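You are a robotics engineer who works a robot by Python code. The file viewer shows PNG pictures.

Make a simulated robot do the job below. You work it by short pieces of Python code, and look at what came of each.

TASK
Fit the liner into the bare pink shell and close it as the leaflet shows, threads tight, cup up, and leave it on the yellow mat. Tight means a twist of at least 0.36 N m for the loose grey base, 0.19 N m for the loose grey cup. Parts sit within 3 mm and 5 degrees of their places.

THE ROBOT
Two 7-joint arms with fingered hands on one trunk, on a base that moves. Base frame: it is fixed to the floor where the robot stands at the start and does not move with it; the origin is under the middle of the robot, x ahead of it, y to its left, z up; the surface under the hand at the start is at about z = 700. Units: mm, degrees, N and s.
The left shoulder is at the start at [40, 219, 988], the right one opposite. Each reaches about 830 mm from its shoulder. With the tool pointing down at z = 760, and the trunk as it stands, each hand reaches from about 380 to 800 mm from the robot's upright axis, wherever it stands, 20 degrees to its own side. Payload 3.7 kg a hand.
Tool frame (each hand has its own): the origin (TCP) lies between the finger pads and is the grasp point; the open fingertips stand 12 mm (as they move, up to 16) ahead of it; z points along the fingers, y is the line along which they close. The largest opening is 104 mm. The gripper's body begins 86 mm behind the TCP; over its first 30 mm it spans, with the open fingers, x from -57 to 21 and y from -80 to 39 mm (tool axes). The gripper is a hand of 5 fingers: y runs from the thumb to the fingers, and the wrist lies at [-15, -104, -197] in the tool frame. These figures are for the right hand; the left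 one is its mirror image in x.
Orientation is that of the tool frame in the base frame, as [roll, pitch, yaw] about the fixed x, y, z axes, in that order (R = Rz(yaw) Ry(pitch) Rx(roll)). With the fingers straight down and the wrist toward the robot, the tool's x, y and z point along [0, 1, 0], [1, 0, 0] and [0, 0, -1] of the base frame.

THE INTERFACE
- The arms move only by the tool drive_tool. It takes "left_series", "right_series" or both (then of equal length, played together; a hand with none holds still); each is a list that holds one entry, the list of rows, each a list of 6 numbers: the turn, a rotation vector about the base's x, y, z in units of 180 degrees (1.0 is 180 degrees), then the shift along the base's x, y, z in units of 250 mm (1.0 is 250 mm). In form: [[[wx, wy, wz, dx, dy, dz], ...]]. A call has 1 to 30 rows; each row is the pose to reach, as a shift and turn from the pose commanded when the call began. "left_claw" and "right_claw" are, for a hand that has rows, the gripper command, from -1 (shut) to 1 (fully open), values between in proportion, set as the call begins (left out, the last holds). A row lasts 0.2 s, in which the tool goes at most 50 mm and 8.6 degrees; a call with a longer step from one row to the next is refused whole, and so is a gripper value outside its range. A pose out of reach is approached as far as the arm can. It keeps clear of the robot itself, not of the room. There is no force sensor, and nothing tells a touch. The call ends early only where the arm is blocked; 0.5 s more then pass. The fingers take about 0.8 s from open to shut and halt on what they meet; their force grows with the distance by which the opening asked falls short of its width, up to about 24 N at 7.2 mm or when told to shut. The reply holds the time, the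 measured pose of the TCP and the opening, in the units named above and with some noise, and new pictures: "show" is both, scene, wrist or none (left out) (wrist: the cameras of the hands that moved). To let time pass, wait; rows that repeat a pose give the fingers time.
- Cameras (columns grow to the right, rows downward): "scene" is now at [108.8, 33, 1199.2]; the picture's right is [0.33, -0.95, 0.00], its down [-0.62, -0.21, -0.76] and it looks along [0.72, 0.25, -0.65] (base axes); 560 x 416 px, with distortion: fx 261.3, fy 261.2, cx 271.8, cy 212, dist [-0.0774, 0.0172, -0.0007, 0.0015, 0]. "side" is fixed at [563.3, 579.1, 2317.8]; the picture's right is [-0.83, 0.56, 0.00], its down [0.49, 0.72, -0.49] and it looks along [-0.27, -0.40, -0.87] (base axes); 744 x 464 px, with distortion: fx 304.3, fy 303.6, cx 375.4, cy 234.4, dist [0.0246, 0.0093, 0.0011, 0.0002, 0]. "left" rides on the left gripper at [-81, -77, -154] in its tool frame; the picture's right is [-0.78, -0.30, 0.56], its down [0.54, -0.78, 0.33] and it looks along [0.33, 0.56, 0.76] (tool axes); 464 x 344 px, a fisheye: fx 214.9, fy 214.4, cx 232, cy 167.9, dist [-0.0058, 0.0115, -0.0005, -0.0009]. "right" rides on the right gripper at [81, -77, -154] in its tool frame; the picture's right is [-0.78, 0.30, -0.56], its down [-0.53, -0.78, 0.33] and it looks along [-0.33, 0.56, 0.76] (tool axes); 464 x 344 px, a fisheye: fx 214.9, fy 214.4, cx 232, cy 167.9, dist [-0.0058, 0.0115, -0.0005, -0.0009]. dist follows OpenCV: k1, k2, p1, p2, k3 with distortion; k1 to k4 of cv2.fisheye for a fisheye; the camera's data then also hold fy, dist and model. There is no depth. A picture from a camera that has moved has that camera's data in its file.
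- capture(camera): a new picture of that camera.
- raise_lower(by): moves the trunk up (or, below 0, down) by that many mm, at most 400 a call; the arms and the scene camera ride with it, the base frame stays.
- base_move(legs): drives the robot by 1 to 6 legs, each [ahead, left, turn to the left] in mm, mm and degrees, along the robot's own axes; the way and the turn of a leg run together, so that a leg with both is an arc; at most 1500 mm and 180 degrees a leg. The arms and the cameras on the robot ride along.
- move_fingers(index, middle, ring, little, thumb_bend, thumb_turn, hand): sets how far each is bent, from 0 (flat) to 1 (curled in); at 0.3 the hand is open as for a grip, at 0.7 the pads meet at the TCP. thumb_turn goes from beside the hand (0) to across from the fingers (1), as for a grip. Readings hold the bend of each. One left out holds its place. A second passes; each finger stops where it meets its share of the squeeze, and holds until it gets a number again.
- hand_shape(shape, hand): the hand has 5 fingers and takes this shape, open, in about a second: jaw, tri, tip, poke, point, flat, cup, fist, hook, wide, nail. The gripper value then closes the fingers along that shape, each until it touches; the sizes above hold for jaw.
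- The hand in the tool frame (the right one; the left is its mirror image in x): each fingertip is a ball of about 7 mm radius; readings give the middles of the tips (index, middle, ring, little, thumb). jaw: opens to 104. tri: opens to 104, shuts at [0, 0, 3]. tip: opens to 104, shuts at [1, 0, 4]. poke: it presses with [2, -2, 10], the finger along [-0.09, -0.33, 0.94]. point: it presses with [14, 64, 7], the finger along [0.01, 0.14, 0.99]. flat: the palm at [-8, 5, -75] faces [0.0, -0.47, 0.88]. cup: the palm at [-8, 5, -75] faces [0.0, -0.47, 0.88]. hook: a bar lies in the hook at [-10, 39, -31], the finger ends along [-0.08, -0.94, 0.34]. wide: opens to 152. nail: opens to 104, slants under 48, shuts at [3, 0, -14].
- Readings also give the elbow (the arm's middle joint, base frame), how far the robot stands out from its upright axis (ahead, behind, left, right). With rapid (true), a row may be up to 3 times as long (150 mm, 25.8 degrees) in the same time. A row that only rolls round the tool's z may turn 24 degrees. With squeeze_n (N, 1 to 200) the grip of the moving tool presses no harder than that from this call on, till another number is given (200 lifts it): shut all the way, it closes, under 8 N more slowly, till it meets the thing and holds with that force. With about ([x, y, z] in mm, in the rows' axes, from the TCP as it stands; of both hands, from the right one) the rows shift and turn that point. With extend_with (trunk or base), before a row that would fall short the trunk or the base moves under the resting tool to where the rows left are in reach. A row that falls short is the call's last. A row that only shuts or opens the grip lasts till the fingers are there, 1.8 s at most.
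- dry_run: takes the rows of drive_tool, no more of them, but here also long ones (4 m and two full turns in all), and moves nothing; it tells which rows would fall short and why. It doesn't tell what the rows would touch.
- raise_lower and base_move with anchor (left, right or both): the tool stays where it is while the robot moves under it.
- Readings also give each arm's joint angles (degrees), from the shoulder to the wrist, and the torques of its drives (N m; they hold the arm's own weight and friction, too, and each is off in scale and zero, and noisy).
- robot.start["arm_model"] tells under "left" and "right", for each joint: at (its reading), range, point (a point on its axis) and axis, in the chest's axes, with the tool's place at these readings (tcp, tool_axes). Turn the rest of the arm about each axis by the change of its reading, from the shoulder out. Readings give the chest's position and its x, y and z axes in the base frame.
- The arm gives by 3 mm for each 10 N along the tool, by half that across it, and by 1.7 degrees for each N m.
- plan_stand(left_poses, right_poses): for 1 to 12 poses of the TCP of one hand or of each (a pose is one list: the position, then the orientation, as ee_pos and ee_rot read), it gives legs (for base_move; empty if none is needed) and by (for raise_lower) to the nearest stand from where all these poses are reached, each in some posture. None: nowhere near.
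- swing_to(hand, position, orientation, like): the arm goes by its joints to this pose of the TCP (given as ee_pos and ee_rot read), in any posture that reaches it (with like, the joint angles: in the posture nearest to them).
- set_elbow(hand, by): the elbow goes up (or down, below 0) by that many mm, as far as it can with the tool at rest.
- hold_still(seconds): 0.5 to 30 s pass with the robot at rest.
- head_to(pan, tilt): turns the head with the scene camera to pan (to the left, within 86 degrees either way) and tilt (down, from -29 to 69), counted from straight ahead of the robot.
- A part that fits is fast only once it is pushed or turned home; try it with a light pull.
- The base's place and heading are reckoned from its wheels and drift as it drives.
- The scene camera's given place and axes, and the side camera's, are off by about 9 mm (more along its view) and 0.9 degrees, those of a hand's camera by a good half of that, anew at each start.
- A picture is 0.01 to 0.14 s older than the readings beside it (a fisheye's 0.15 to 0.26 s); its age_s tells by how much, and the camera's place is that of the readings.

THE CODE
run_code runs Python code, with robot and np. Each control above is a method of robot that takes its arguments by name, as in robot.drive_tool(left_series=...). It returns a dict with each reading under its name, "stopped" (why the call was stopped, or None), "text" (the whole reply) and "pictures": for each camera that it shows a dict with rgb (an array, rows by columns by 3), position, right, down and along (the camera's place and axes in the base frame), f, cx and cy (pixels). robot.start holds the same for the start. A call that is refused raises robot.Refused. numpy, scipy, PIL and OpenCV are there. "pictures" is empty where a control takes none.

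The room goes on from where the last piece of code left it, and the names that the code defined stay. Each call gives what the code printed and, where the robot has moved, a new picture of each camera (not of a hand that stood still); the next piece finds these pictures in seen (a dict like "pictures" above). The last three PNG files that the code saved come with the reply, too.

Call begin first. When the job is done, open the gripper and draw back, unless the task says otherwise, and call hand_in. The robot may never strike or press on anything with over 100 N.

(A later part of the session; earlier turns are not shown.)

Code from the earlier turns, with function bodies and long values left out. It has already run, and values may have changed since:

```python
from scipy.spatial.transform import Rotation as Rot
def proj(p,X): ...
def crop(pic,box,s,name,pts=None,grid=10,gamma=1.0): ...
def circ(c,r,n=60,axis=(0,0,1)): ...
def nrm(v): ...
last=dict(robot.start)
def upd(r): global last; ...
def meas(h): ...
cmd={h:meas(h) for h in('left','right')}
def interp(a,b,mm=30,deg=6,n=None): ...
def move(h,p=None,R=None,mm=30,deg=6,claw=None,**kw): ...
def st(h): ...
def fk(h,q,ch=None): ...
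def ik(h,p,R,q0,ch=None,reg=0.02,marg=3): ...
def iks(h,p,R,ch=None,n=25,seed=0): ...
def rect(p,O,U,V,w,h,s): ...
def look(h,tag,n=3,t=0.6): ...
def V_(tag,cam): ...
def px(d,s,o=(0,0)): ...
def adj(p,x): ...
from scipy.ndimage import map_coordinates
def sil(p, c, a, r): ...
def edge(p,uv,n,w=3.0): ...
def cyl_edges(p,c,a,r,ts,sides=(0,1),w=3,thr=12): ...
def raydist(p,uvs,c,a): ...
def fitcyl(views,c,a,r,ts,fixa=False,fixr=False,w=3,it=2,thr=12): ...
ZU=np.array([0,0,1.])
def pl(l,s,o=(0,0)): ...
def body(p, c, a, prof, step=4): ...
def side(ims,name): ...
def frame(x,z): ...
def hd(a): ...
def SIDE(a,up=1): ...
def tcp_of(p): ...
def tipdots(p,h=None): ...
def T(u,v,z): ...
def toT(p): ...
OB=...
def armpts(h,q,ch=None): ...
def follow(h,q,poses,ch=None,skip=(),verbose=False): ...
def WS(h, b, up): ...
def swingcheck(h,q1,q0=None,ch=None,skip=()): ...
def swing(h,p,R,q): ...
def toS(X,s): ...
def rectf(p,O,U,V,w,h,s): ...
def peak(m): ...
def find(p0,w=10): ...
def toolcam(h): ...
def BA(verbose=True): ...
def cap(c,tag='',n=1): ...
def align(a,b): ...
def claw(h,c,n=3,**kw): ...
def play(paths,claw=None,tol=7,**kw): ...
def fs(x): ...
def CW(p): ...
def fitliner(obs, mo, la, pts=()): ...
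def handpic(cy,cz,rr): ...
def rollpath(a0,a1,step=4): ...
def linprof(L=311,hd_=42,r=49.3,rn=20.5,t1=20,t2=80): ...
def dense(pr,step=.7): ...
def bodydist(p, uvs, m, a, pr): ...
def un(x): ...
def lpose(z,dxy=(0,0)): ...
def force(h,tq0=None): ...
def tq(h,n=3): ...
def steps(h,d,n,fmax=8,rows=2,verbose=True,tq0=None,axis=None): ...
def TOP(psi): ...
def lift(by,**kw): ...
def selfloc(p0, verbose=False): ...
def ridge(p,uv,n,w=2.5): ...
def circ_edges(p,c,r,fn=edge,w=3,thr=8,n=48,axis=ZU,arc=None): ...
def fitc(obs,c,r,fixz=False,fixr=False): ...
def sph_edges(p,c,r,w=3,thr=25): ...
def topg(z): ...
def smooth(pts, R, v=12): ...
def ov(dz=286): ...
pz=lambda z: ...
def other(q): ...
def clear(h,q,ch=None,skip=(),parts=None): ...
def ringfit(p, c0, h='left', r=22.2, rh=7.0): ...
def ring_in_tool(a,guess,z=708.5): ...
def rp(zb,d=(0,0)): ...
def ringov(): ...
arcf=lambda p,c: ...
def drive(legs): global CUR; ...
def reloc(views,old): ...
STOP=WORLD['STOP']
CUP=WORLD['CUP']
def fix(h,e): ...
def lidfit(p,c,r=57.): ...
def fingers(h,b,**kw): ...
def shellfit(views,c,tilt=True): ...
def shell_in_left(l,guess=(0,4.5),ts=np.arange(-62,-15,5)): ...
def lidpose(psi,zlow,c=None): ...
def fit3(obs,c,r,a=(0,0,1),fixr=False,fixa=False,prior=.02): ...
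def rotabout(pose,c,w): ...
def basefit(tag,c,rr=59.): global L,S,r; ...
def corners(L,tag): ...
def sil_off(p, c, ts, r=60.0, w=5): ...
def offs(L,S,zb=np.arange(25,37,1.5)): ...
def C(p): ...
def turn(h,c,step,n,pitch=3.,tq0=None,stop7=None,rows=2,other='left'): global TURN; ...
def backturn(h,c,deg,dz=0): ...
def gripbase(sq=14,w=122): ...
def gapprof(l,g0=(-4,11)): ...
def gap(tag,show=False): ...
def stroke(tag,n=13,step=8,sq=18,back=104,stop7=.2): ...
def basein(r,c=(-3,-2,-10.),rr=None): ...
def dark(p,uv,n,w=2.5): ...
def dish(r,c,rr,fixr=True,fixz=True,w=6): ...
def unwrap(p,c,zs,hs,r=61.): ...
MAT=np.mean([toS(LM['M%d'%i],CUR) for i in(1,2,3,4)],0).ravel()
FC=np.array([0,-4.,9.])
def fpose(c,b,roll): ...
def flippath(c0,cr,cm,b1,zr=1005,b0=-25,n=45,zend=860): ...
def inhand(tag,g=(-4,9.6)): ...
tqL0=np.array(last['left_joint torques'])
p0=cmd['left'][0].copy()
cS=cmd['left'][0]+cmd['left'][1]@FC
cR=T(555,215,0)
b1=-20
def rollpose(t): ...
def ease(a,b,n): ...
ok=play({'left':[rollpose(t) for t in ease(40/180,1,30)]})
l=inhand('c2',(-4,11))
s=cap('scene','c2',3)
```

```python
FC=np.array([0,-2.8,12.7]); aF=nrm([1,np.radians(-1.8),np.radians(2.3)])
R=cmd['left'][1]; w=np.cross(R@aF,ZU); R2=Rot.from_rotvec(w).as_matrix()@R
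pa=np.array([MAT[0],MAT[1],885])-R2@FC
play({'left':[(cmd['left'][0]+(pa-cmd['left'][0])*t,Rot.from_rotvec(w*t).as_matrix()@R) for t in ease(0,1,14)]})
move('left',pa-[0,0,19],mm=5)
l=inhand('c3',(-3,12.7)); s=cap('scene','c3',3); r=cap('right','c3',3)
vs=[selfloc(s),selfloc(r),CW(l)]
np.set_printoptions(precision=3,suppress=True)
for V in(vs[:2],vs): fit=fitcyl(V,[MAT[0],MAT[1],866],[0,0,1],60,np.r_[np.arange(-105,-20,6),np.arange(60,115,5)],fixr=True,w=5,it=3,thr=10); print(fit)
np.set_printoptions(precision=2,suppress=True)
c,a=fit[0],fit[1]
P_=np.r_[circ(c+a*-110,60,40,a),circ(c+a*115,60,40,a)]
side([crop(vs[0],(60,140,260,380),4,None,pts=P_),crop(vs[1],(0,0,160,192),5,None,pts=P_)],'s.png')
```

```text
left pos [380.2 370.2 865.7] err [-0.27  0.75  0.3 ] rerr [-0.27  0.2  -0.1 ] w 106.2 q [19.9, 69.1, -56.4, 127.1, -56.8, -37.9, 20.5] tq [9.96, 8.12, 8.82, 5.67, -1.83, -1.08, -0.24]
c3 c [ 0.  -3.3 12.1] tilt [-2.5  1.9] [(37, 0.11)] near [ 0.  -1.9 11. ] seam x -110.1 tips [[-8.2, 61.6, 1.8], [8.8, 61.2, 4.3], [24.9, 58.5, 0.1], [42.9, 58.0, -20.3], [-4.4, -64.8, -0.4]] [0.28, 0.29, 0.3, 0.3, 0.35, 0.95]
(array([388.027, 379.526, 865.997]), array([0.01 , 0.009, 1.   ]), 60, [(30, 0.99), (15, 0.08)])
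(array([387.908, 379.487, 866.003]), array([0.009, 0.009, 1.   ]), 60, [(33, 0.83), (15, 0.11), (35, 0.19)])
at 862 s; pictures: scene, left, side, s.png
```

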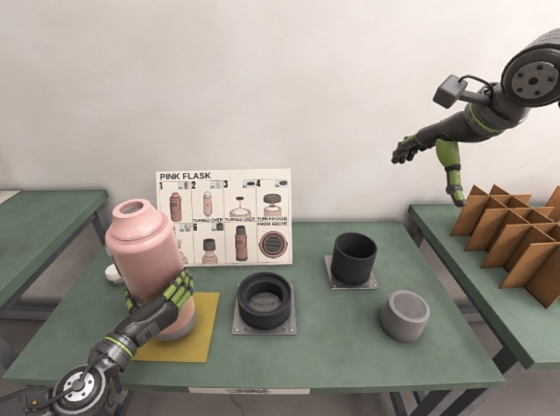

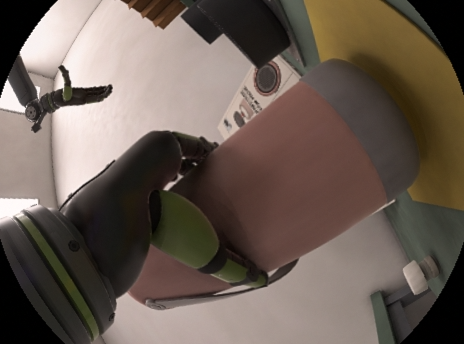

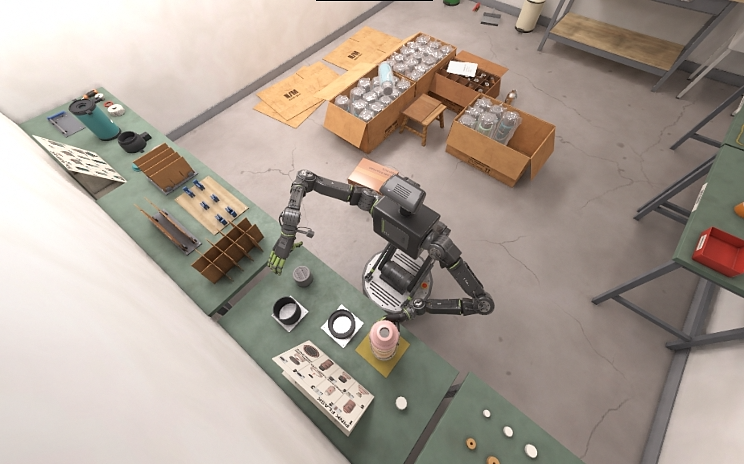

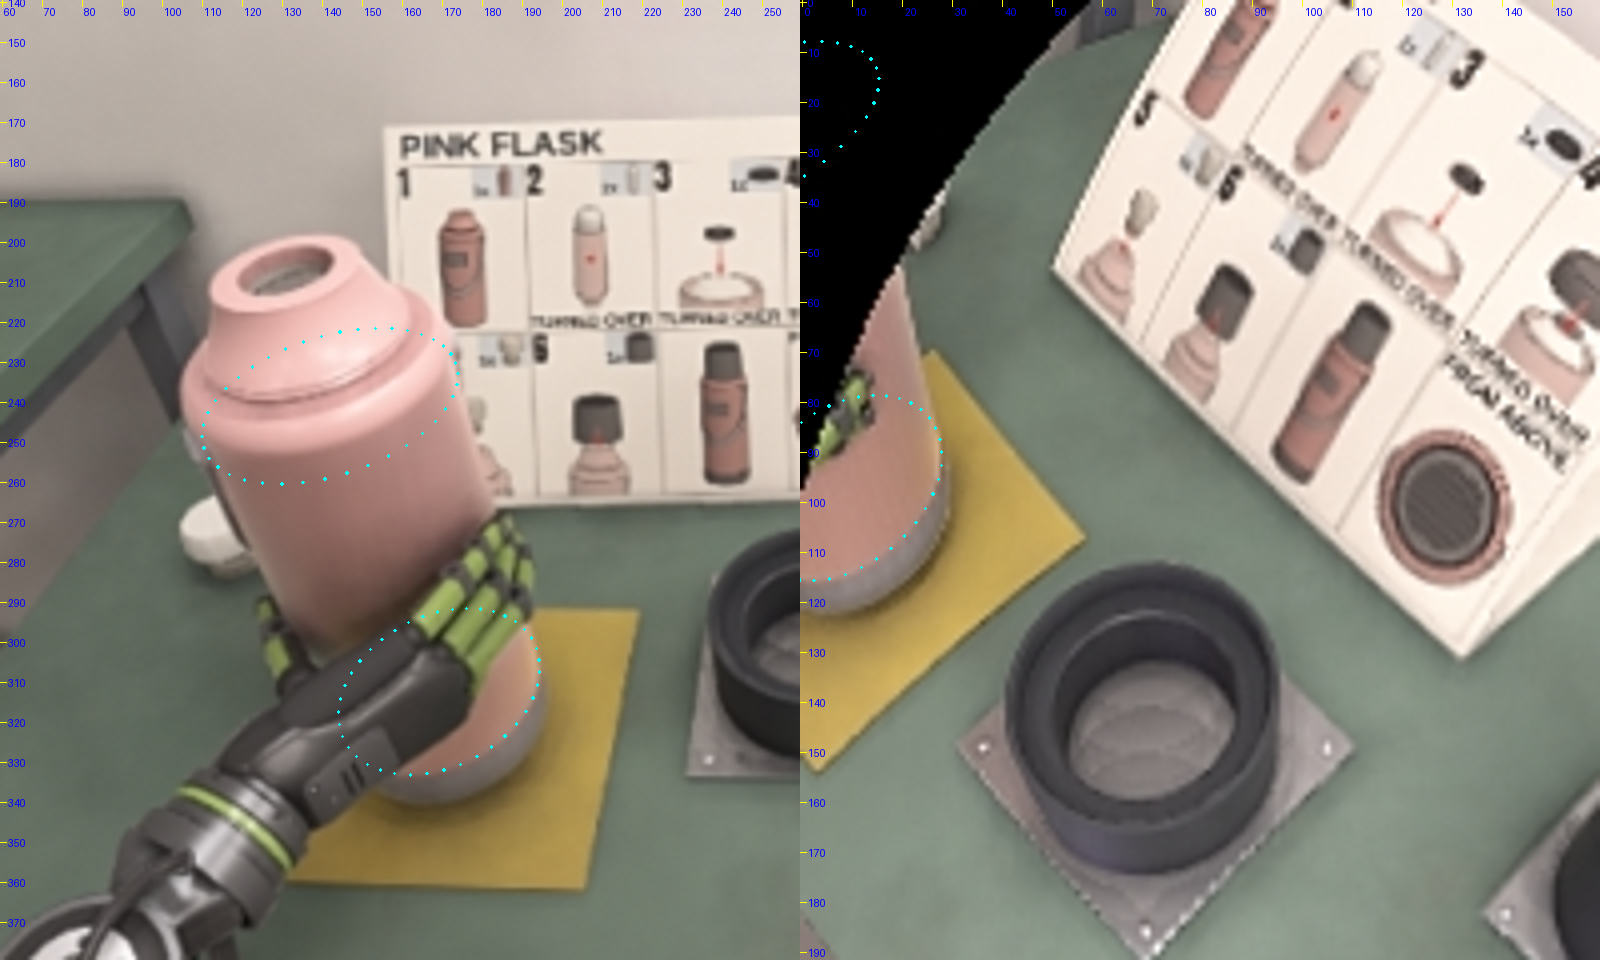

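```python
cc=cmd['left'][0]+cmd['left'][1]@FC
p,R=rotabout(cmd['left'],cc,np.degrees(np.cross(nrm([.009,.009,1]),ZU))); move('left',p+[1.4,-.6,-12],R,mm=3)
tq0=tq('left',1)
hit=steps('left',[0,0,-1.5],10,fmax=6.5,tq0=tq0); print(hit)
l=inhand('c4',(-3,12.3)); s=cap('scene','c4',3)
side([crop(s,(60,140,260,380),4,None),crop(l,(220,20,464,300),3.4,None)],'s.png')
```

```text
[381.9 368.9 851.7] err [ 0.9  1.5 -0.1] F [-3.4  0.9  1.8] M [-0.01  0.49 -0.14] w 106.8
[381.9 368.9 850.2] err [ 1.7 -0.3  0.7] F [-2.1  1.5  1.9] M [-0.09  0.38 -0.49] w 106.8
[381.9 368.9 848.7] err [-0.4  1.6  0.4] F [ 0.2 -0.4  2.6] M [-0.01  0.44  0.17] w 106.8
[381.9 368.9 847.2] err [-0.2  0.8  1.7] F [-2.4  3.5  7.3] M [-0.16  0.06 -0.57] w 106.8
True
left pos [381.8 369.2 848.9] err [-0.08  0.34  1.66] rerr [-0.3   0.27 -0.1 ] w 106.8 q [18.3, 66.8, -56.6, 124.2, -61.5, -37.6, 22.6] tq [6.85, 7.34, 5.55, 4.64, -0.89, -0.25, -0.04]
c4 c [-0. -3. 12.] tilt [-1.9  1.6] [(38, 0.11)] near [ 0.  -1.9 11. ] seam x -108.7 tips [[-6.7, 62.3, 2.2], [9.5, 61.4, 3.6], [25.8, 60.3, -0.3], [42.9, 58.0, -20.3], [-2.0, -63.0, -0.4]] [0.28, 0.29, 0.3, 0.3, 0.36, 0.96]
at 867 s; pictures: scene, left, side, s.png
```

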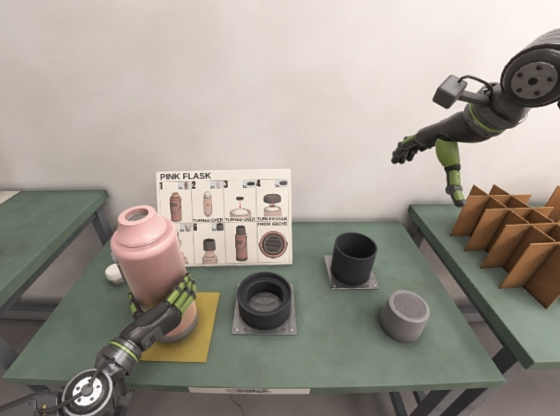

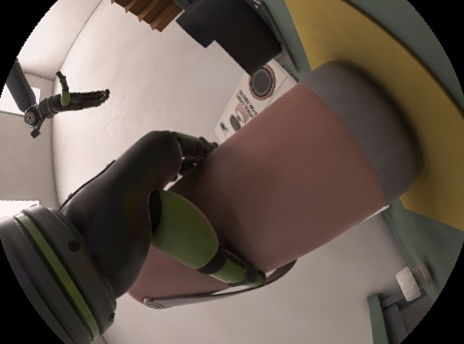

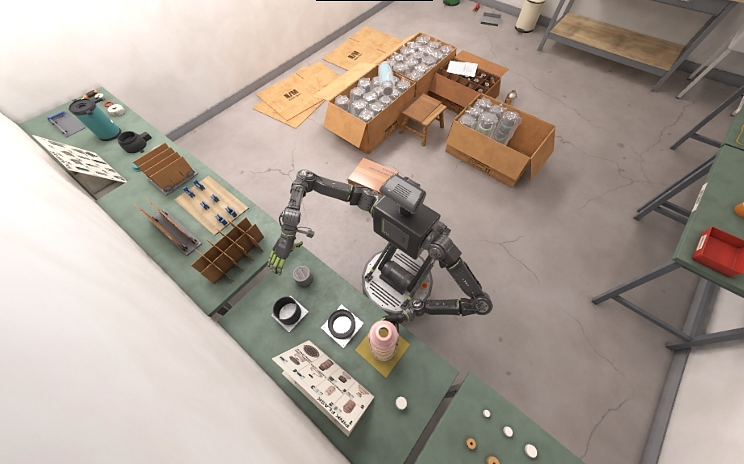

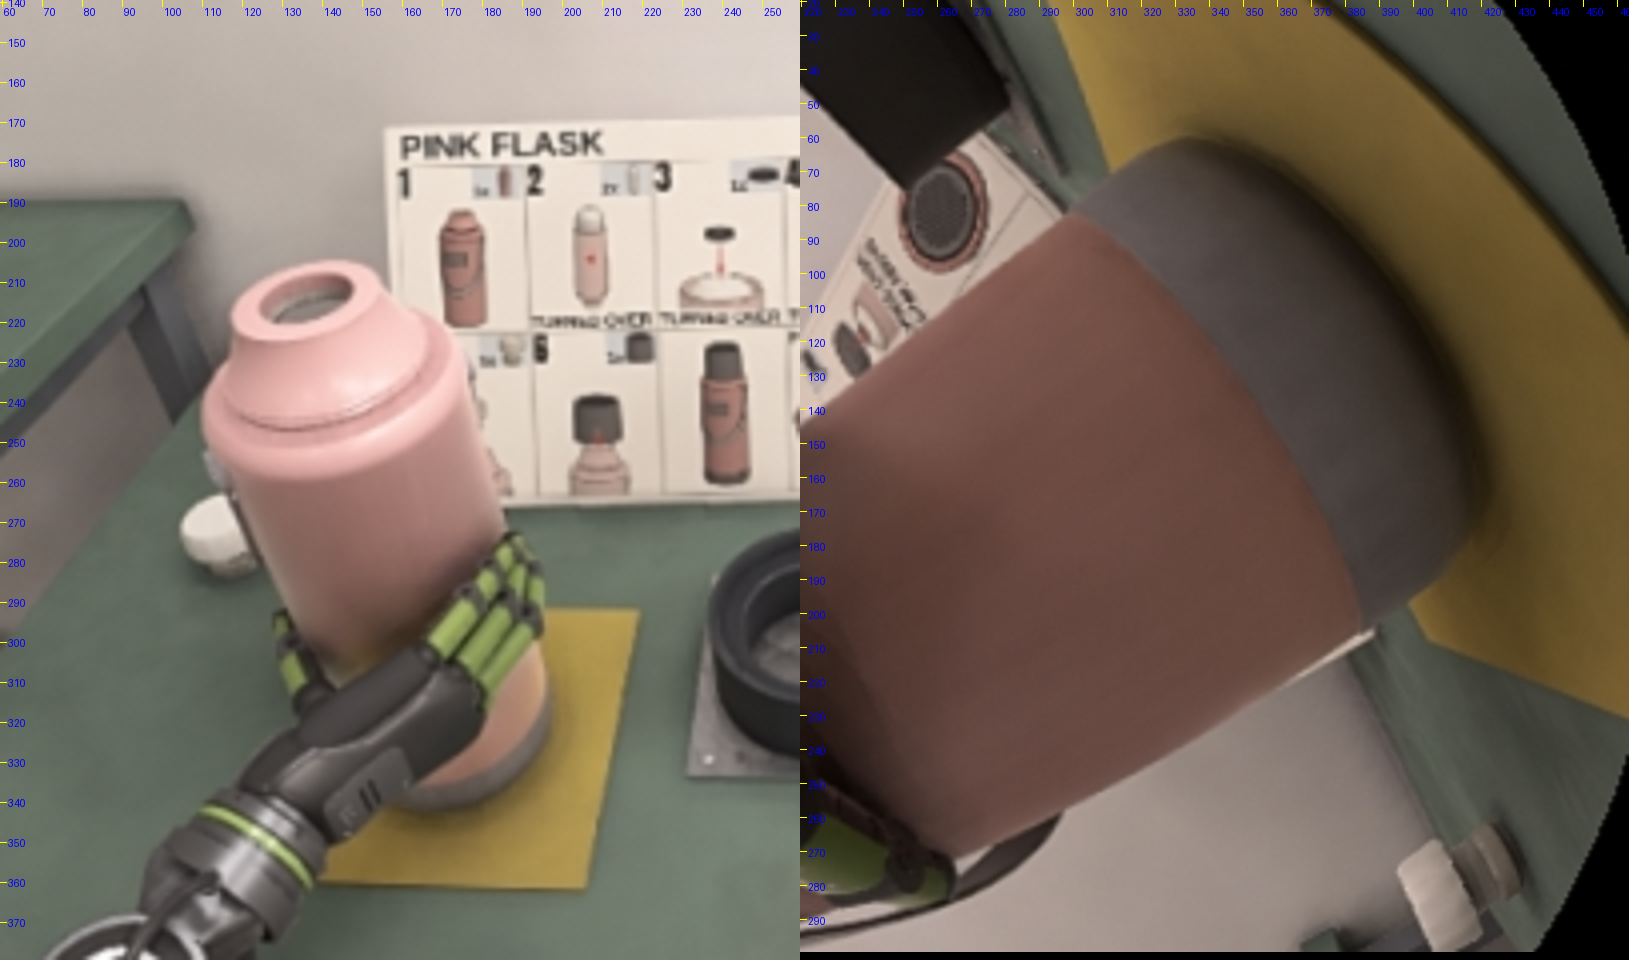

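```python
FL=np.array([389.4,378.8,0]); OB['shell']=(np.array([504.4,168.9,0]),62,763); OB['flask']=(FL.copy(),62,1047); OB.pop('lid',None)
R=cmd['left'][1]; p=cmd['left'][0]
q0=np.array(last['left_joint angles'])
for d in([0,0,-70],[0,0,-45],[0,-10,-80]):
    q,mm,cl,Q=follow('left',q0,interp(cmd['left'],(p+R@np.array(d,float),R),10),skip=('flask',)); print(d,None if q is None else q.round(0),mm,cl)
claw('left',116/76-1,n=4,squeeze_n=8); claw('left',134/76-1,n=3); claw('left',1,n=3)
move('left',p+R@np.array([0,0,-45.]),mm=8)
l=look('left','d0'); s=cap('scene','d0',3)
side([crop(s,(60,140,260,380),4,None),crop(l,(100,20,464,344),3,None)],'s.png')
```

```text
[0, 0, -70] [ 10.  69. -60. 133. -68. -47.  20.] 10.655989835738751 (42, 'cam', 'table')
[0, 0, -45] [ 13.  69. -59. 130. -66. -44.  22.] 13.824477609328966 (41, 'cam', 'table')
[0, -10, -80] [  8.  72. -60. 135. -71. -49.  23.] 9.444233448177528 (42, 'cam', 'table')
left w 117.0 tips [[-7.1, 66.9, -1.6], [10.2, 65.4, 0.8], [27.7, 66.0, -2.5], [43.2, 62.1, -22.9], [-1.7, -67.6, -2.4]] bend [0.26, 0.27, 0.26, 0.25, 0.12, 0.97]
left w 133.1 tips [[-6.7, 74.1, -5.9], [10.0, 74.8, -5.2], [27.2, 73.4, -10.2], [42.8, 71.0, -29.1], [0.6, -75.1, -7.2]] bend [0.21, 0.21, 0.2, 0.11, 0.0, 1.0]
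left w 151.9 tips [[-5.2, 83.6, -14.1], [10.7, 83.3, -12.5], [26.9, 84.5, -16.7], [46.3, 77.6, -37.7], [0.0, -82.9, -15.4]] bend [0.14, 0.16, 0.13, 0.0, 0.0, 1.0]
left pos [344.2 342.  844.3] err [-0.4  -1.76 -0.57] rerr [-0.17  0.06  0.09] w 151.9 q [12.3, 68.4, -58.2, 130.6, -65.5, -43.9, 20.8] tq [5.38, 7.91, 4.99, 4.48, -0.68, -0.45, 0.15]
at 874 s; pictures: scene, left, side, s.png
```

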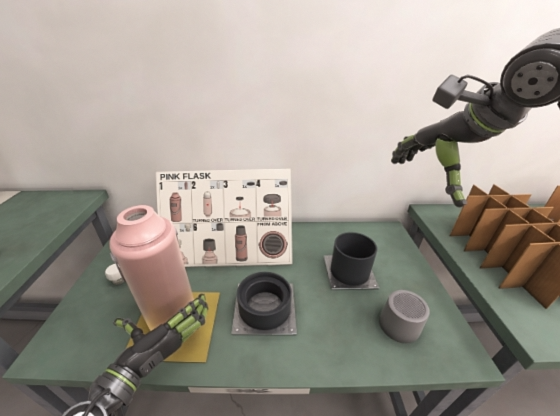

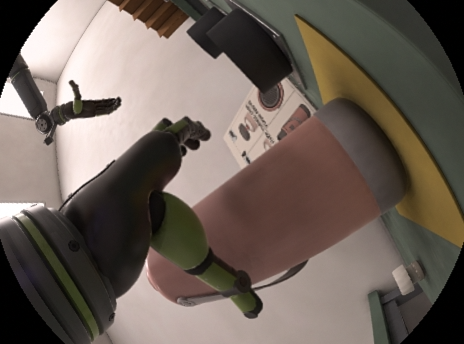

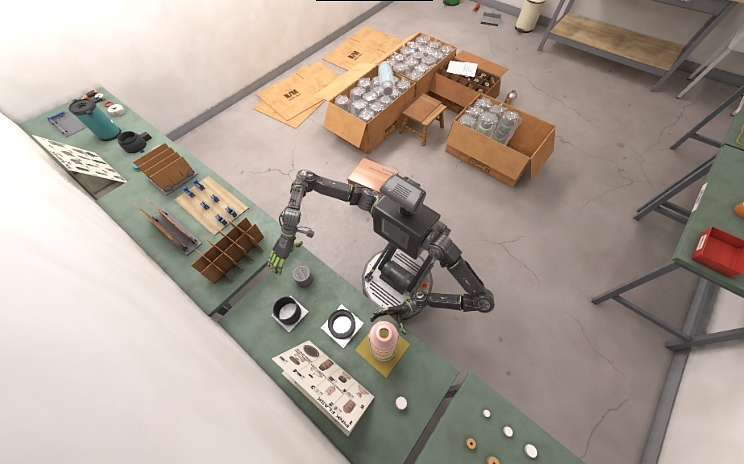

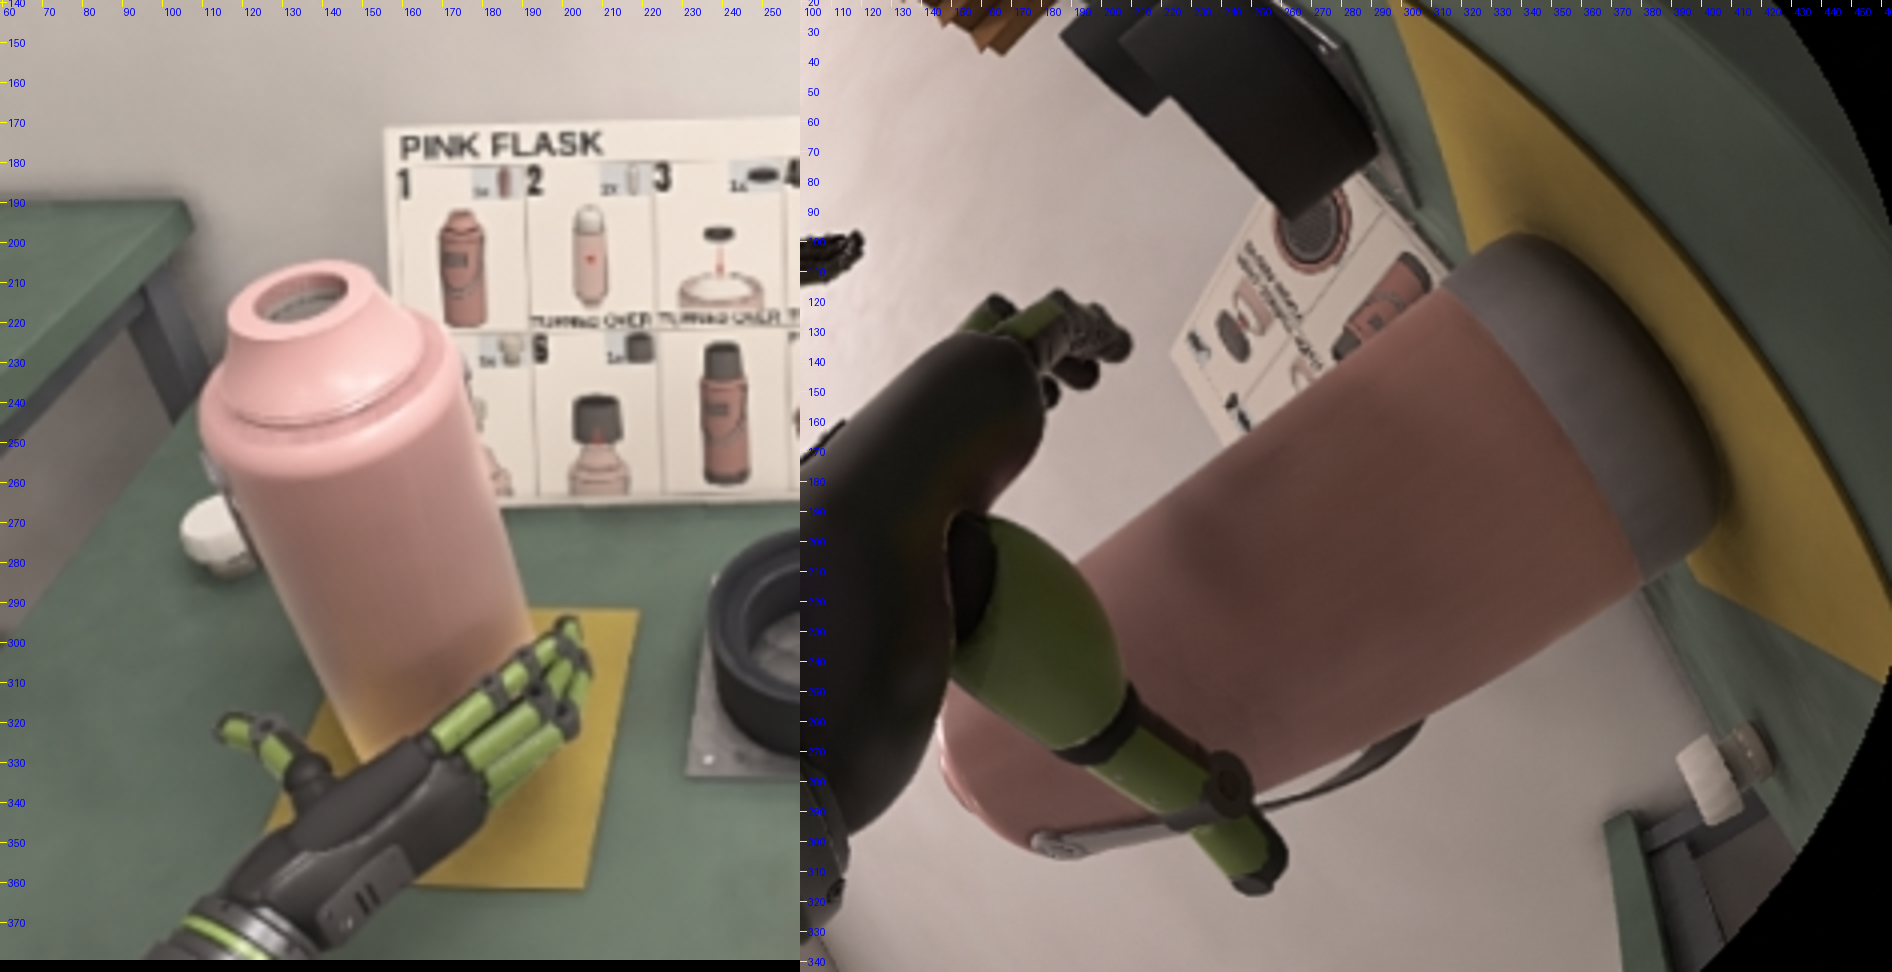

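```python
print(STOP,toT(STOP),toT(cmd['left'][0]))
q0=np.array(last['left_joint angles']); R=cmd['left'][1]; p=cmd['left'][0]
for psi in(-30,0,30):
    for nm,X in(('stop',[STOP[0],STOP[1],748]),('neck',[FL[0],FL[1],1060])):
        print(psi,nm,[(round(m),q.round(0).astype(int).tolist(),clear('left',q,skip=('stop','flask'))[0]) for m,q,e in iks('left',X,TOP(psi),n=14)[:4]])
def chain(ws,mm=15,deg=4):
    o=[]
    for a,b in zip(ws[:-1],ws[1:]): o+=interp(a,b,mm,deg)
    return o
tp=toT(p)
for (u1,v1,z1) in[(385,420,900),(385,400,950),(400,440,880)]:
  for psi in(-20,0,20):
    ws=[cmd['left'],(T(385,tp[1]+20,850),R),(T(u1,v1,z1),R),(T(520,450,930),fpose([0,0,0],-10,250)[1]),(T(600,462,900),TOP(psi)),(np.array([STOP[0],STOP[1],800]),TOP(psi))]
    q,mm,cl,Q=follow('left',q0,chain(ws)); print((u1,v1,z1),psi,None if q is None else q.round(0),round(mm,1),cl,len(Q),Q[-1].round(0))
```

```text
[454.9  624.73   0.  ] [617.68 464.43   0.  ] [430.05 227.98 844.87]
-30 stop []
-30 neck [(11, [-23, 136, 28, 98, 134, -45, -5], 277), (5, [152, -17, 142, 98, -109, -64, -87], 277), (4, [87, 54, -49, 98, -95, 92, -168], 236), (3, [-20, 141, 22, 98, -37, 42, 169], 277)]
0 stop [(47, [52, 42, -30, 49, 55, -57, -10], 42), (14, [48, 29, 3, 49, -150, 67, 158], 42), (12, [48, 31, -2, 49, -146, 66, 160], 42), (8, [95, 13, 139, 49, -88, -41, -77], 42)]
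0 neck [(25, [106, 56, -75, 105, 78, -90, 48], 279), (22, [144, 52, -125, 105, -85, 66, -131], 279), (16, [92, 52, -57, 105, -109, 99, -135], 250), (7, [83, 47, -42, 105, -116, 108, -138], 229)]
30 stop [(21, [93, 0, 126, 58, -88, -29, -40], 42), (17, [52, 42, -37, 58, -147, 63, -144], 42), (9, [97, 5, 138, 58, -100, -22, -39], 42), (4, [99, 42, -143, 58, -94, 30, -118], 42)]
30 neck [(19, [145, 42, -128, 104, -89, 79, -97], 284), (5, [104, 47, -73, 104, 67, -110, 77], 284), (5, [-29, 142, 43, 104, 96, -72, 82], 284), (3, [-27, 144, 40, 104, -83, 70, -98], 284)]
(385, 420, 900) -20 None -1 (10, 'fing', 'flask') 38 [ 57.  89. -69. 100. -47.  -1. 118.]
(385, 420, 900) 0 [ 65.  51. -56.  54.  71. -55.  -2.] 8.4 (10, 'fing', 'flask') 57 [ 65.  51. -56.  54.  71. -55.  -2.]
(385, 420, 900) 20 [ 60.  48. -47.  61.  48. -63.  27.] 8.4 (10, 'fing', 'flask') 59 [ 60.  48. -47.  61.  48. -63.  27.]
(385, 400, 950) -20 None -1 (10, 'fing', 'flask') 39 [ 57.  89. -69. 100. -47.  -1. 118.]
(385, 400, 950) 0 [ 65.  51. -56.  54.  71. -55.  -2.] 7.2 (10, 'fing', 'flask') 58 [ 65.  51. -56.  54.  71. -55.  -2.]
(385, 400, 950) 20 [ 60.  48. -47.  61.  48. -63.  27.] 7.2 (10, 'fing', 'flask') 60 [ 60.  48. -47.  61.  48. -63.  27.]
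(400, 440, 880) -20 None -1 (3, 'fing', 'flask') 39 [ 58.  89. -70. 100. -45.  -1. 116.]
(400, 440, 880) 0 [ 65.  51. -56.  54.  71. -55.  -2.] 8.4 (3, 'fing', 'flask') 58 [ 65.  51. -56.  54.  71. -55.  -2.]
(400, 440, 880) 20 [ 60.  48. -47.  61.  48. -62.  27.] 8.4 (3, 'fing', 'flask') 60 [ 60.  48. -47.  61.  48. -62.  27.]
at 874 s; pictures: none, as the robot has not moved
```

```python
move('left',T(392,tp[1]+8,850),mm=10); st('left')
qr=np.array(last['right_joint angles'])
for psi in(-20,0,20):
    ws=[cmd['right'],(np.array([CUP[0],CUP[1],900]),TOP(psi)),(np.array([CUP[0],CUP[1],765]),TOP(psi))]
    q,mm,cl,Q=follow('right',qr,chain(ws),skip=('cup',)); print(psi,None if q is None else q.round(0),round(mm,1),cl)
r0=look('right','e0'); s=cap('scene','e0',3)
move('right',[CUP[0],CUP[1],900],TOP(0),mm=25); r1=look('right','e1',4); st('left')
side([crop(selfloc(s),(360,270,450,360),7,None,pts=circ([CUP[0],CUP[1],782],42)),crop(selfloc(r1),(130,150,270,290),4.5,None,pts=circ([CUP[0],CUP[1],782],42))],'s.png')
```

```text
left pos [305.8 340.8 852.5] err [-0.08  0.52  2.5 ] rerr [-0.17  0.06  0.09] w 151.9 q [6.6, 74.3, -58.9, 135.8, -71.2, -48.7, 24.6] tq [3.71, 8.5, 4.17, 4.87, -0.82, -0.59, 0.19]
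-20 [  95.   63. -117.  113.   42.  -61.   89.] 27.1 (59, 'fing', 'table')
0 [  93.   68. -115.  111.   47.  -46.   64.] 29.1 (57, 'fing', 'lholder')
20 [  92.   70. -113.  106.   67.  -35.   27.] 33.9 (53, 'fing', 'lholder')
right pos [ 557.1 -114.9 1086.6] err [ 0.01 -2.88  1.6 ] rerr [ 0.05 -0.09  0.1 ] w 151.8 q [124.0, 56.1, -96.6, 95.4, 92.6, -77.6, 30.5] tq [11.97, -4.26, 5.85, -1.8, -0.46, 0.51, -0.06]
right pos [ 542.2 -169.8  900.6] err [-1.83 -0.99  0.6 ] rerr [ 0.19  0.06 -0.1 ] w 151.6 q [108.2, 71.9, -106.3, 114.9, 68.5, -62.2, 49.0] tq [10.14, -2.93, 6.22, -0.49, -0.61, 0.35, -0.06]
left pos [305.2 341.2 851.3] err [-0.68  0.92  1.3 ] rerr [-0.1  -0.02 -0.01] w 151.9 q [6.6, 74.6, -58.9, 136.1, -71.0, -48.8, 24.5] tq [4.26, 8.11, 4.23, 4.59, -0.75, -0.51, 0.14]
at 879 s; pictures: scene, right, left, side, s.png
```

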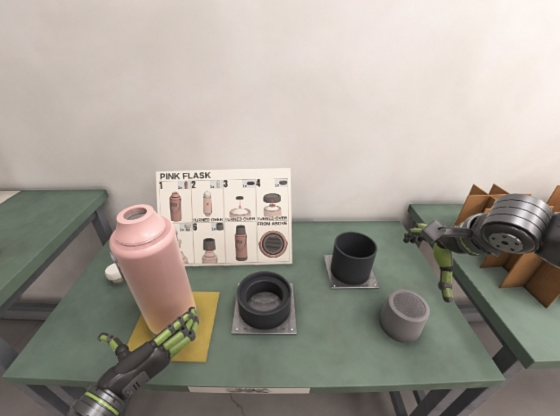

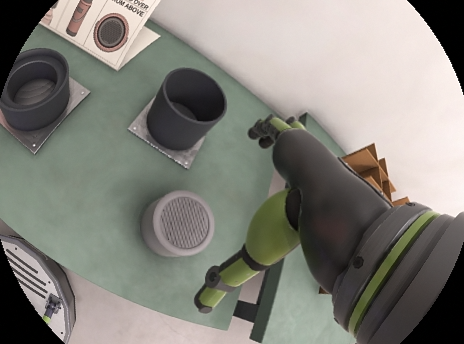

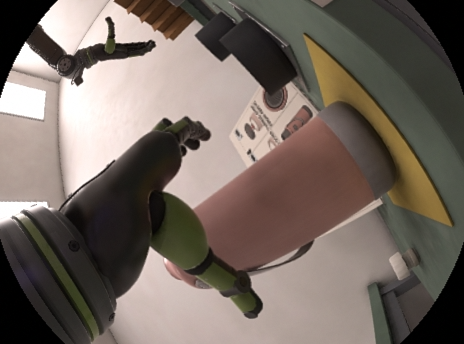

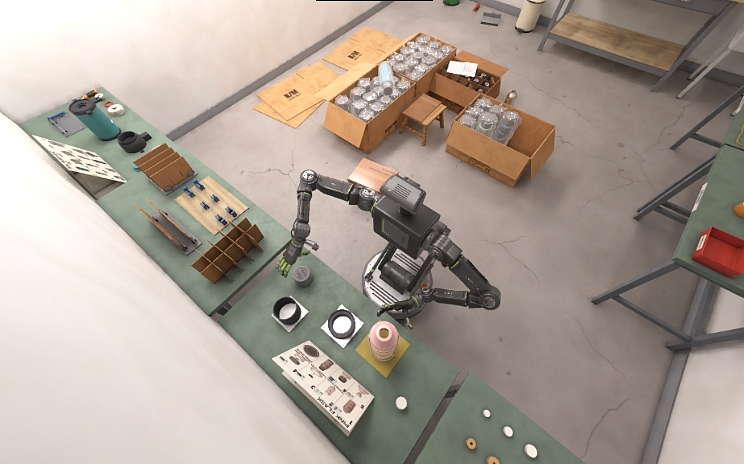

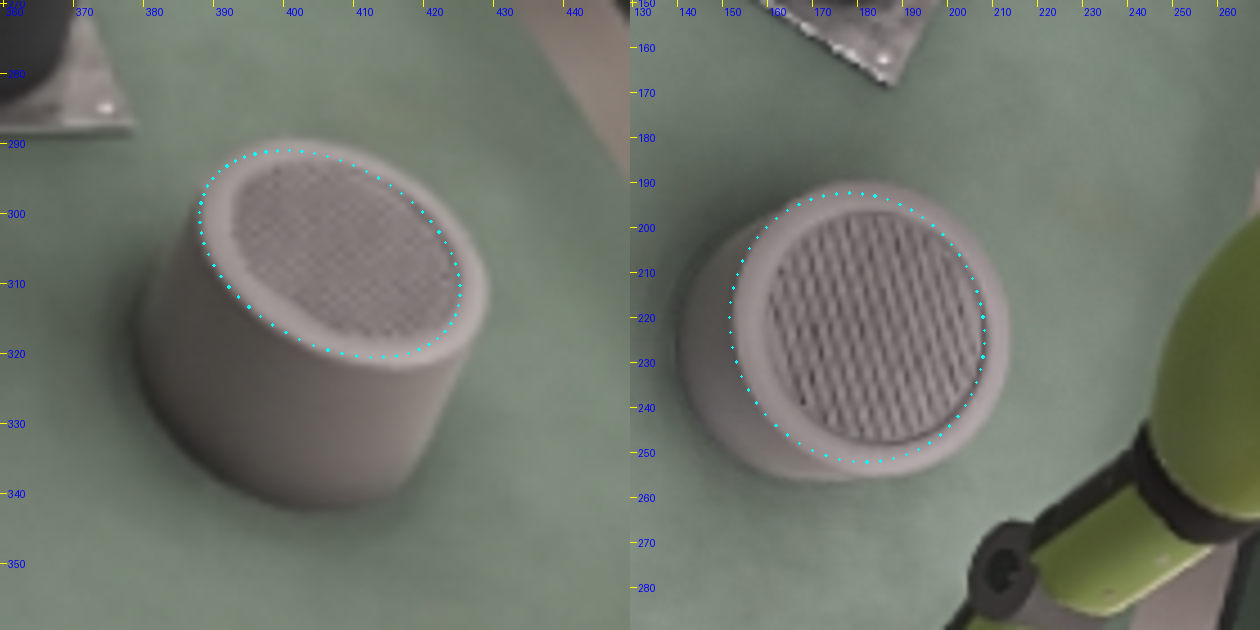

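```python
print(last['time'],cmd['right'][0],cmd['left'][0])
vs=[selfloc(s),selfloc(r0),selfloc(r1)]
c=np.array([CUP[0]+1,CUP[1]-5,784.]); rr=35.
for it in range(3):
    c,rr,rep=fitc([(p,circ_edges(p,c,rr,edge,3 if it==0 else 2,5)) for p in vs],c,rr); print(c,rr,rep)
cT,rT=c.copy(),rr
for z in(712,725,740,755,768):
    print(z,fitcyl(vs,[cT[0],cT[1],z],[0,0,1],49-(z-705)*.04,np.arange(-6,7,2),fixa=True,w=3,it=3,thr=6))
P_=np.r_[circ(cT,rT,40),circ([cT[0],cT[1],703],50,40)]
side([crop(vs[0],(360,270,450,360),7,None,pts=P_),crop(vs[2],(130,150,270,290),4.5,None,pts=P_)],'s.png')
```

```text
878.6 [ 544.03 -168.81  900.  ] [305.88 340.28 850.  ]
[ 545.59 -173.67  783.98] 37.44242212797429 [(45, 0.49), (48, 0.31), (33, 1.43)]
[ 545.88 -173.64  783.88] 37.54714842199164 [(46, 0.59), (48, 0.29), (44, 0.81)]
[ 545.83 -173.59  784.04] 37.560827614050446 [(44, 0.56), (48, 0.28), (43, 0.79)]
712 (array([ 546.76, -173.46,  712.  ]), array([0., 0., 1.]), np.float64(50.3131459289933), [(14, 0.22), (12, 0.08), (13, 0.6)])
725 (array([ 550.35, -174.2 ,  725.  ]), array([0., 0., 1.]), np.float64(50.841892827825404), [(11, 0.4), (14, 0.15)])
740 (array([ 548.18, -175.98,  740.  ]), array([0., 0., 1.]), np.float64(47.65448738454118), [(14, 0.72), (14, 0.17), (14, 0.16)])
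755 (array([ 547.92, -175.12,  755.  ]), array([0., 0., 1.]), np.float64(47.585258083585), [(10, 0.17), (14, 0.1), (13, 0.28)])
768 (array([ 545.36, -172.72,  768.  ]), array([0., 0., 1.]), np.float64(46.17902683964399), [(9, 2.08), (14, 0.07), (14, 0.75)])
at 879 s; pictures: s.png
```

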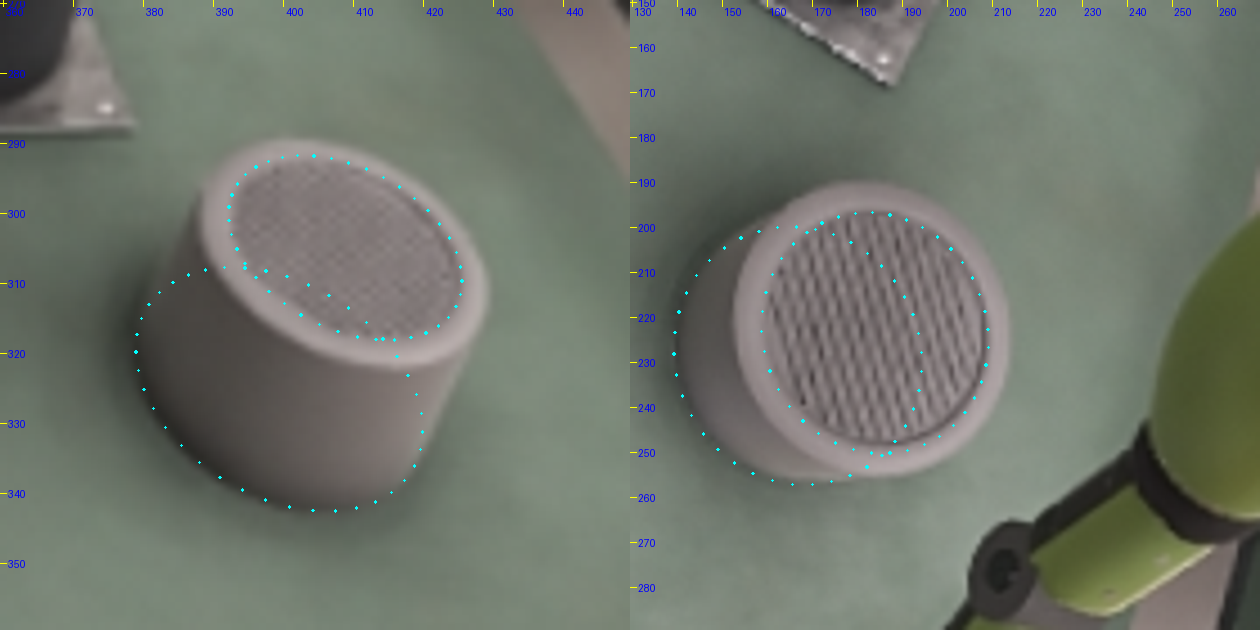

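```python
CUP=np.array([546.5,-173.7,0]); R=TOP(0); CT=np.array([-2.5,0,-18.])
pg=np.array([CUP[0],CUP[1],784])-R@CT
move('right',pg+[0,0,45],R,mm=15,claw=126/76-1)
def cupin(r,c,fixz=True,rr=37.3):
    q=ringfit(r,None,'right'); c=np.array(c,float)
    for it in range(3):
        E=circ_edges(q,c,rr,edge,4 if it==0 else 2.5,5,72,arc=lambda X:(X-c)[1]>-26 or (X-c)[0]>20)
        c,_,rep=fitc([(q,E)],c,rr,fixz=fixz,fixr=True)
    return c,rep,q
r=look('right','e2',4); c,rep,q=cupin(r,CT+[0,0,45]); print(c,rep)
move('right',pg+R@np.array([c[0]-CT[0],c[1]-CT[1],0]),R,mm=8)
r=look('right','e3',4); c2,rep,q2=cupin(r,CT); print(c2,rep)
side([crop(q,(140,130,300,300),4,None,pts=circ(c,37.3)),crop(q2,(140,130,300,300),4,None,pts=circ(c2,37.3))],'r.png')
```

```text
right pos [ 543.8 -173.3  812.4] err [-1.97 -1.99  1.4 ] rerr [ 0.16  0.15 -0.1 ] w 125.9 q [97.0, 71.2, -110.9, 113.5, 55.1, -51.3, 56.7] tq [10.66, -0.62, 6.21, 0.23, -0.59, 0.25, -0.06]
[-2.78  1.32 27.  ] [(55, 0.3)]
right pos [ 545.7 -172.   768.9] err [-1.41 -0.81  2.9 ] rerr [ 0.16  0.15 -0.1 ] w 125.9 q [91.2, 68.8, -113.1, 110.5, 47.8, -46.1, 62.1] tq [10.92, 0.32, 5.99, 0.62, -0.58, 0.21, -0.06]
[ -2.81  -2.9  -18.  ] [(38, 0.37)]
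at 883 s; pictures: scene, right, side, r.png
```

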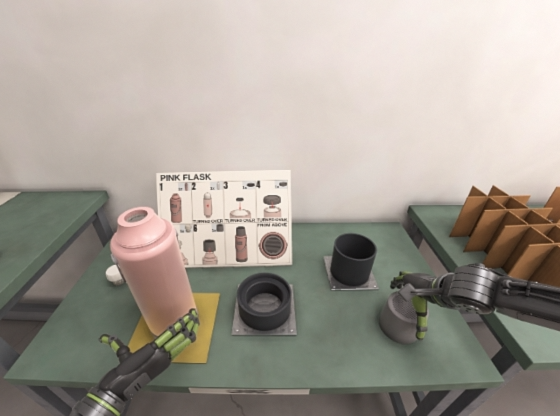

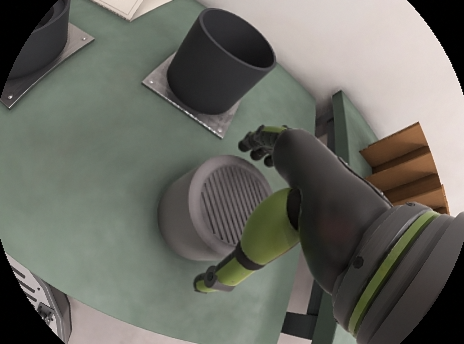

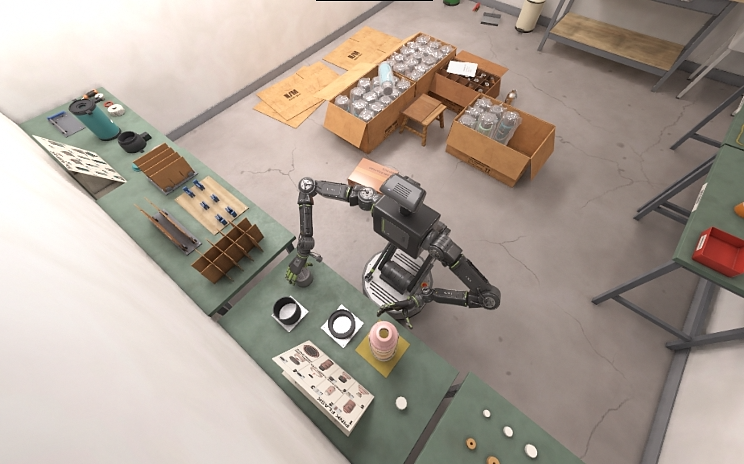

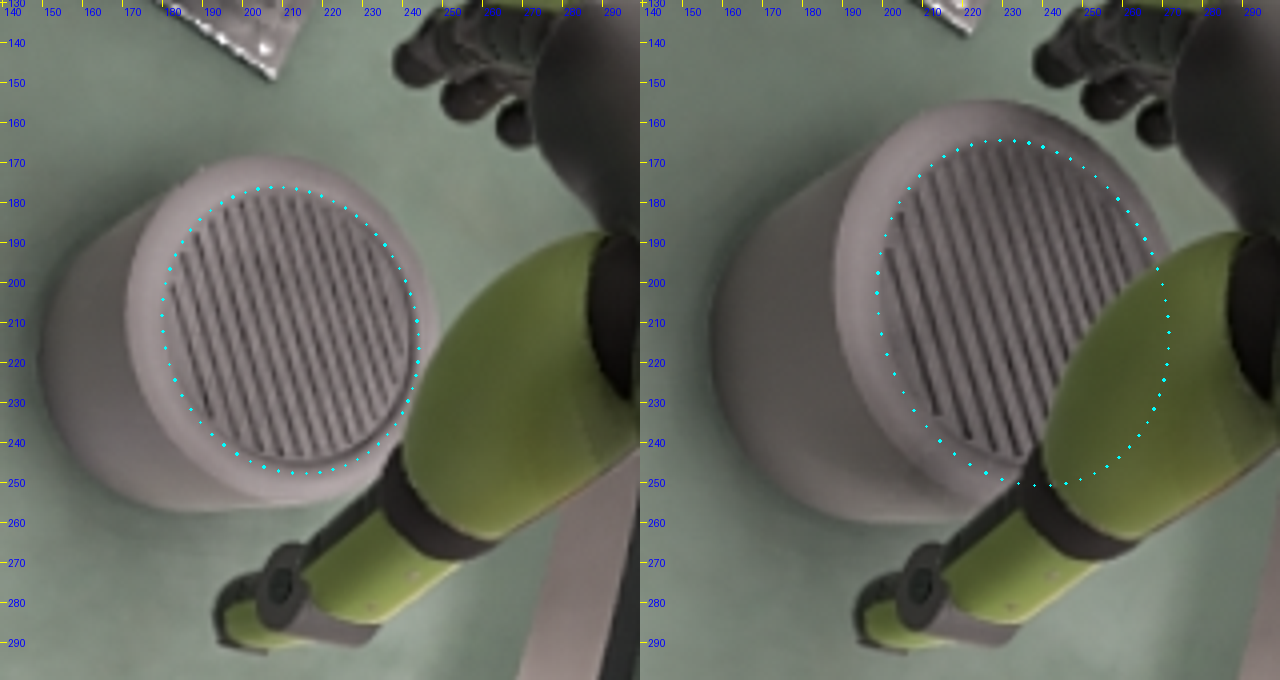

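```python
move('right',cmd['right'][0]+R@np.array([-1.3,-1.2,2.]),mm=2)
upd(robot.hand_shape(shape='tri',hand='right')); print(last['right_fingertips'],last['right_width'])
claw('right',-1,n=6,squeeze_n=12)
r=look('right','e4',4); zt=784-meas('right')[0][2]; c,rep,q=cupin(r,[-2.5,0,-zt]); print(c,rep)
move('right',cmd['right'][0]+[0,0,40],mm=5)
r=look('right','e5',4); c2,rep,q2=cupin(r,c); print(c2,rep,last['right_fingertips']); s=cap('scene','e5',3)
side([crop(q,(140,130,300,300),3.5,None,pts=circ(c,37.3)),crop(q2,(140,130,300,300),3.5,None,pts=circ(c2,37.3)),crop(s,(360,230,480,360),4.6,None)],'r.png')
```

```text
[[9.0, 56.3, 4.1], [-8.9, 59.7, 3.8], [-26.0, -5.8, -50.2], [-37.2, -9.2, -54.6], [-0.1, -60.1, 0.8]] 98.2
right w 20.8 tips [[8.0, 48.3, 6.1], [-8.9, 3.9, 4.6], [-25.3, -6.4, -55.9], [-37.0, -8.3, -61.8], [0.0, -5.5, 4.2]] bend [0.36, 0.71, 0.95, 0.97, 0.73, 1.0]
right pos [ 544.8 -172.8  765.3] err [-1.55 -0.01  1.3 ] rerr [ 0.19  0.06 -0.1 ] w 22.9 q [90.9, 68.9, -113.1, 110.7, 47.2, -45.9, 62.5] tq [10.51, 0.04, 5.99, 0.63, -0.54, 0.17, -0.05]
[ -1.51  -0.05 -18.7 ] [(17, 0.46)]
right pos [ 545.3 -172.8  807.4] err [-1.05 -0.01  3.4 ] rerr [ 0.19  0.06 -0.1 ] w 21.7 q [95.4, 70.8, -110.4, 112.7, 54.1, -50.5, 57.1] tq [10.03, -1.06, 6.14, 0.34, -0.56, 0.26, -0.05]
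[ -0.34   0.12 -18.7 ] [(14, 0.32)] [[8.7, 42.7, 6.7], [-9.9, -2.7, 0.1], [-25.1, -3.7, -66.6], [-37.4, -5.4, -70.1], [3.0, 9.1, -2.5]]
at 897 s; pictures: scene, right, side, r.png
```

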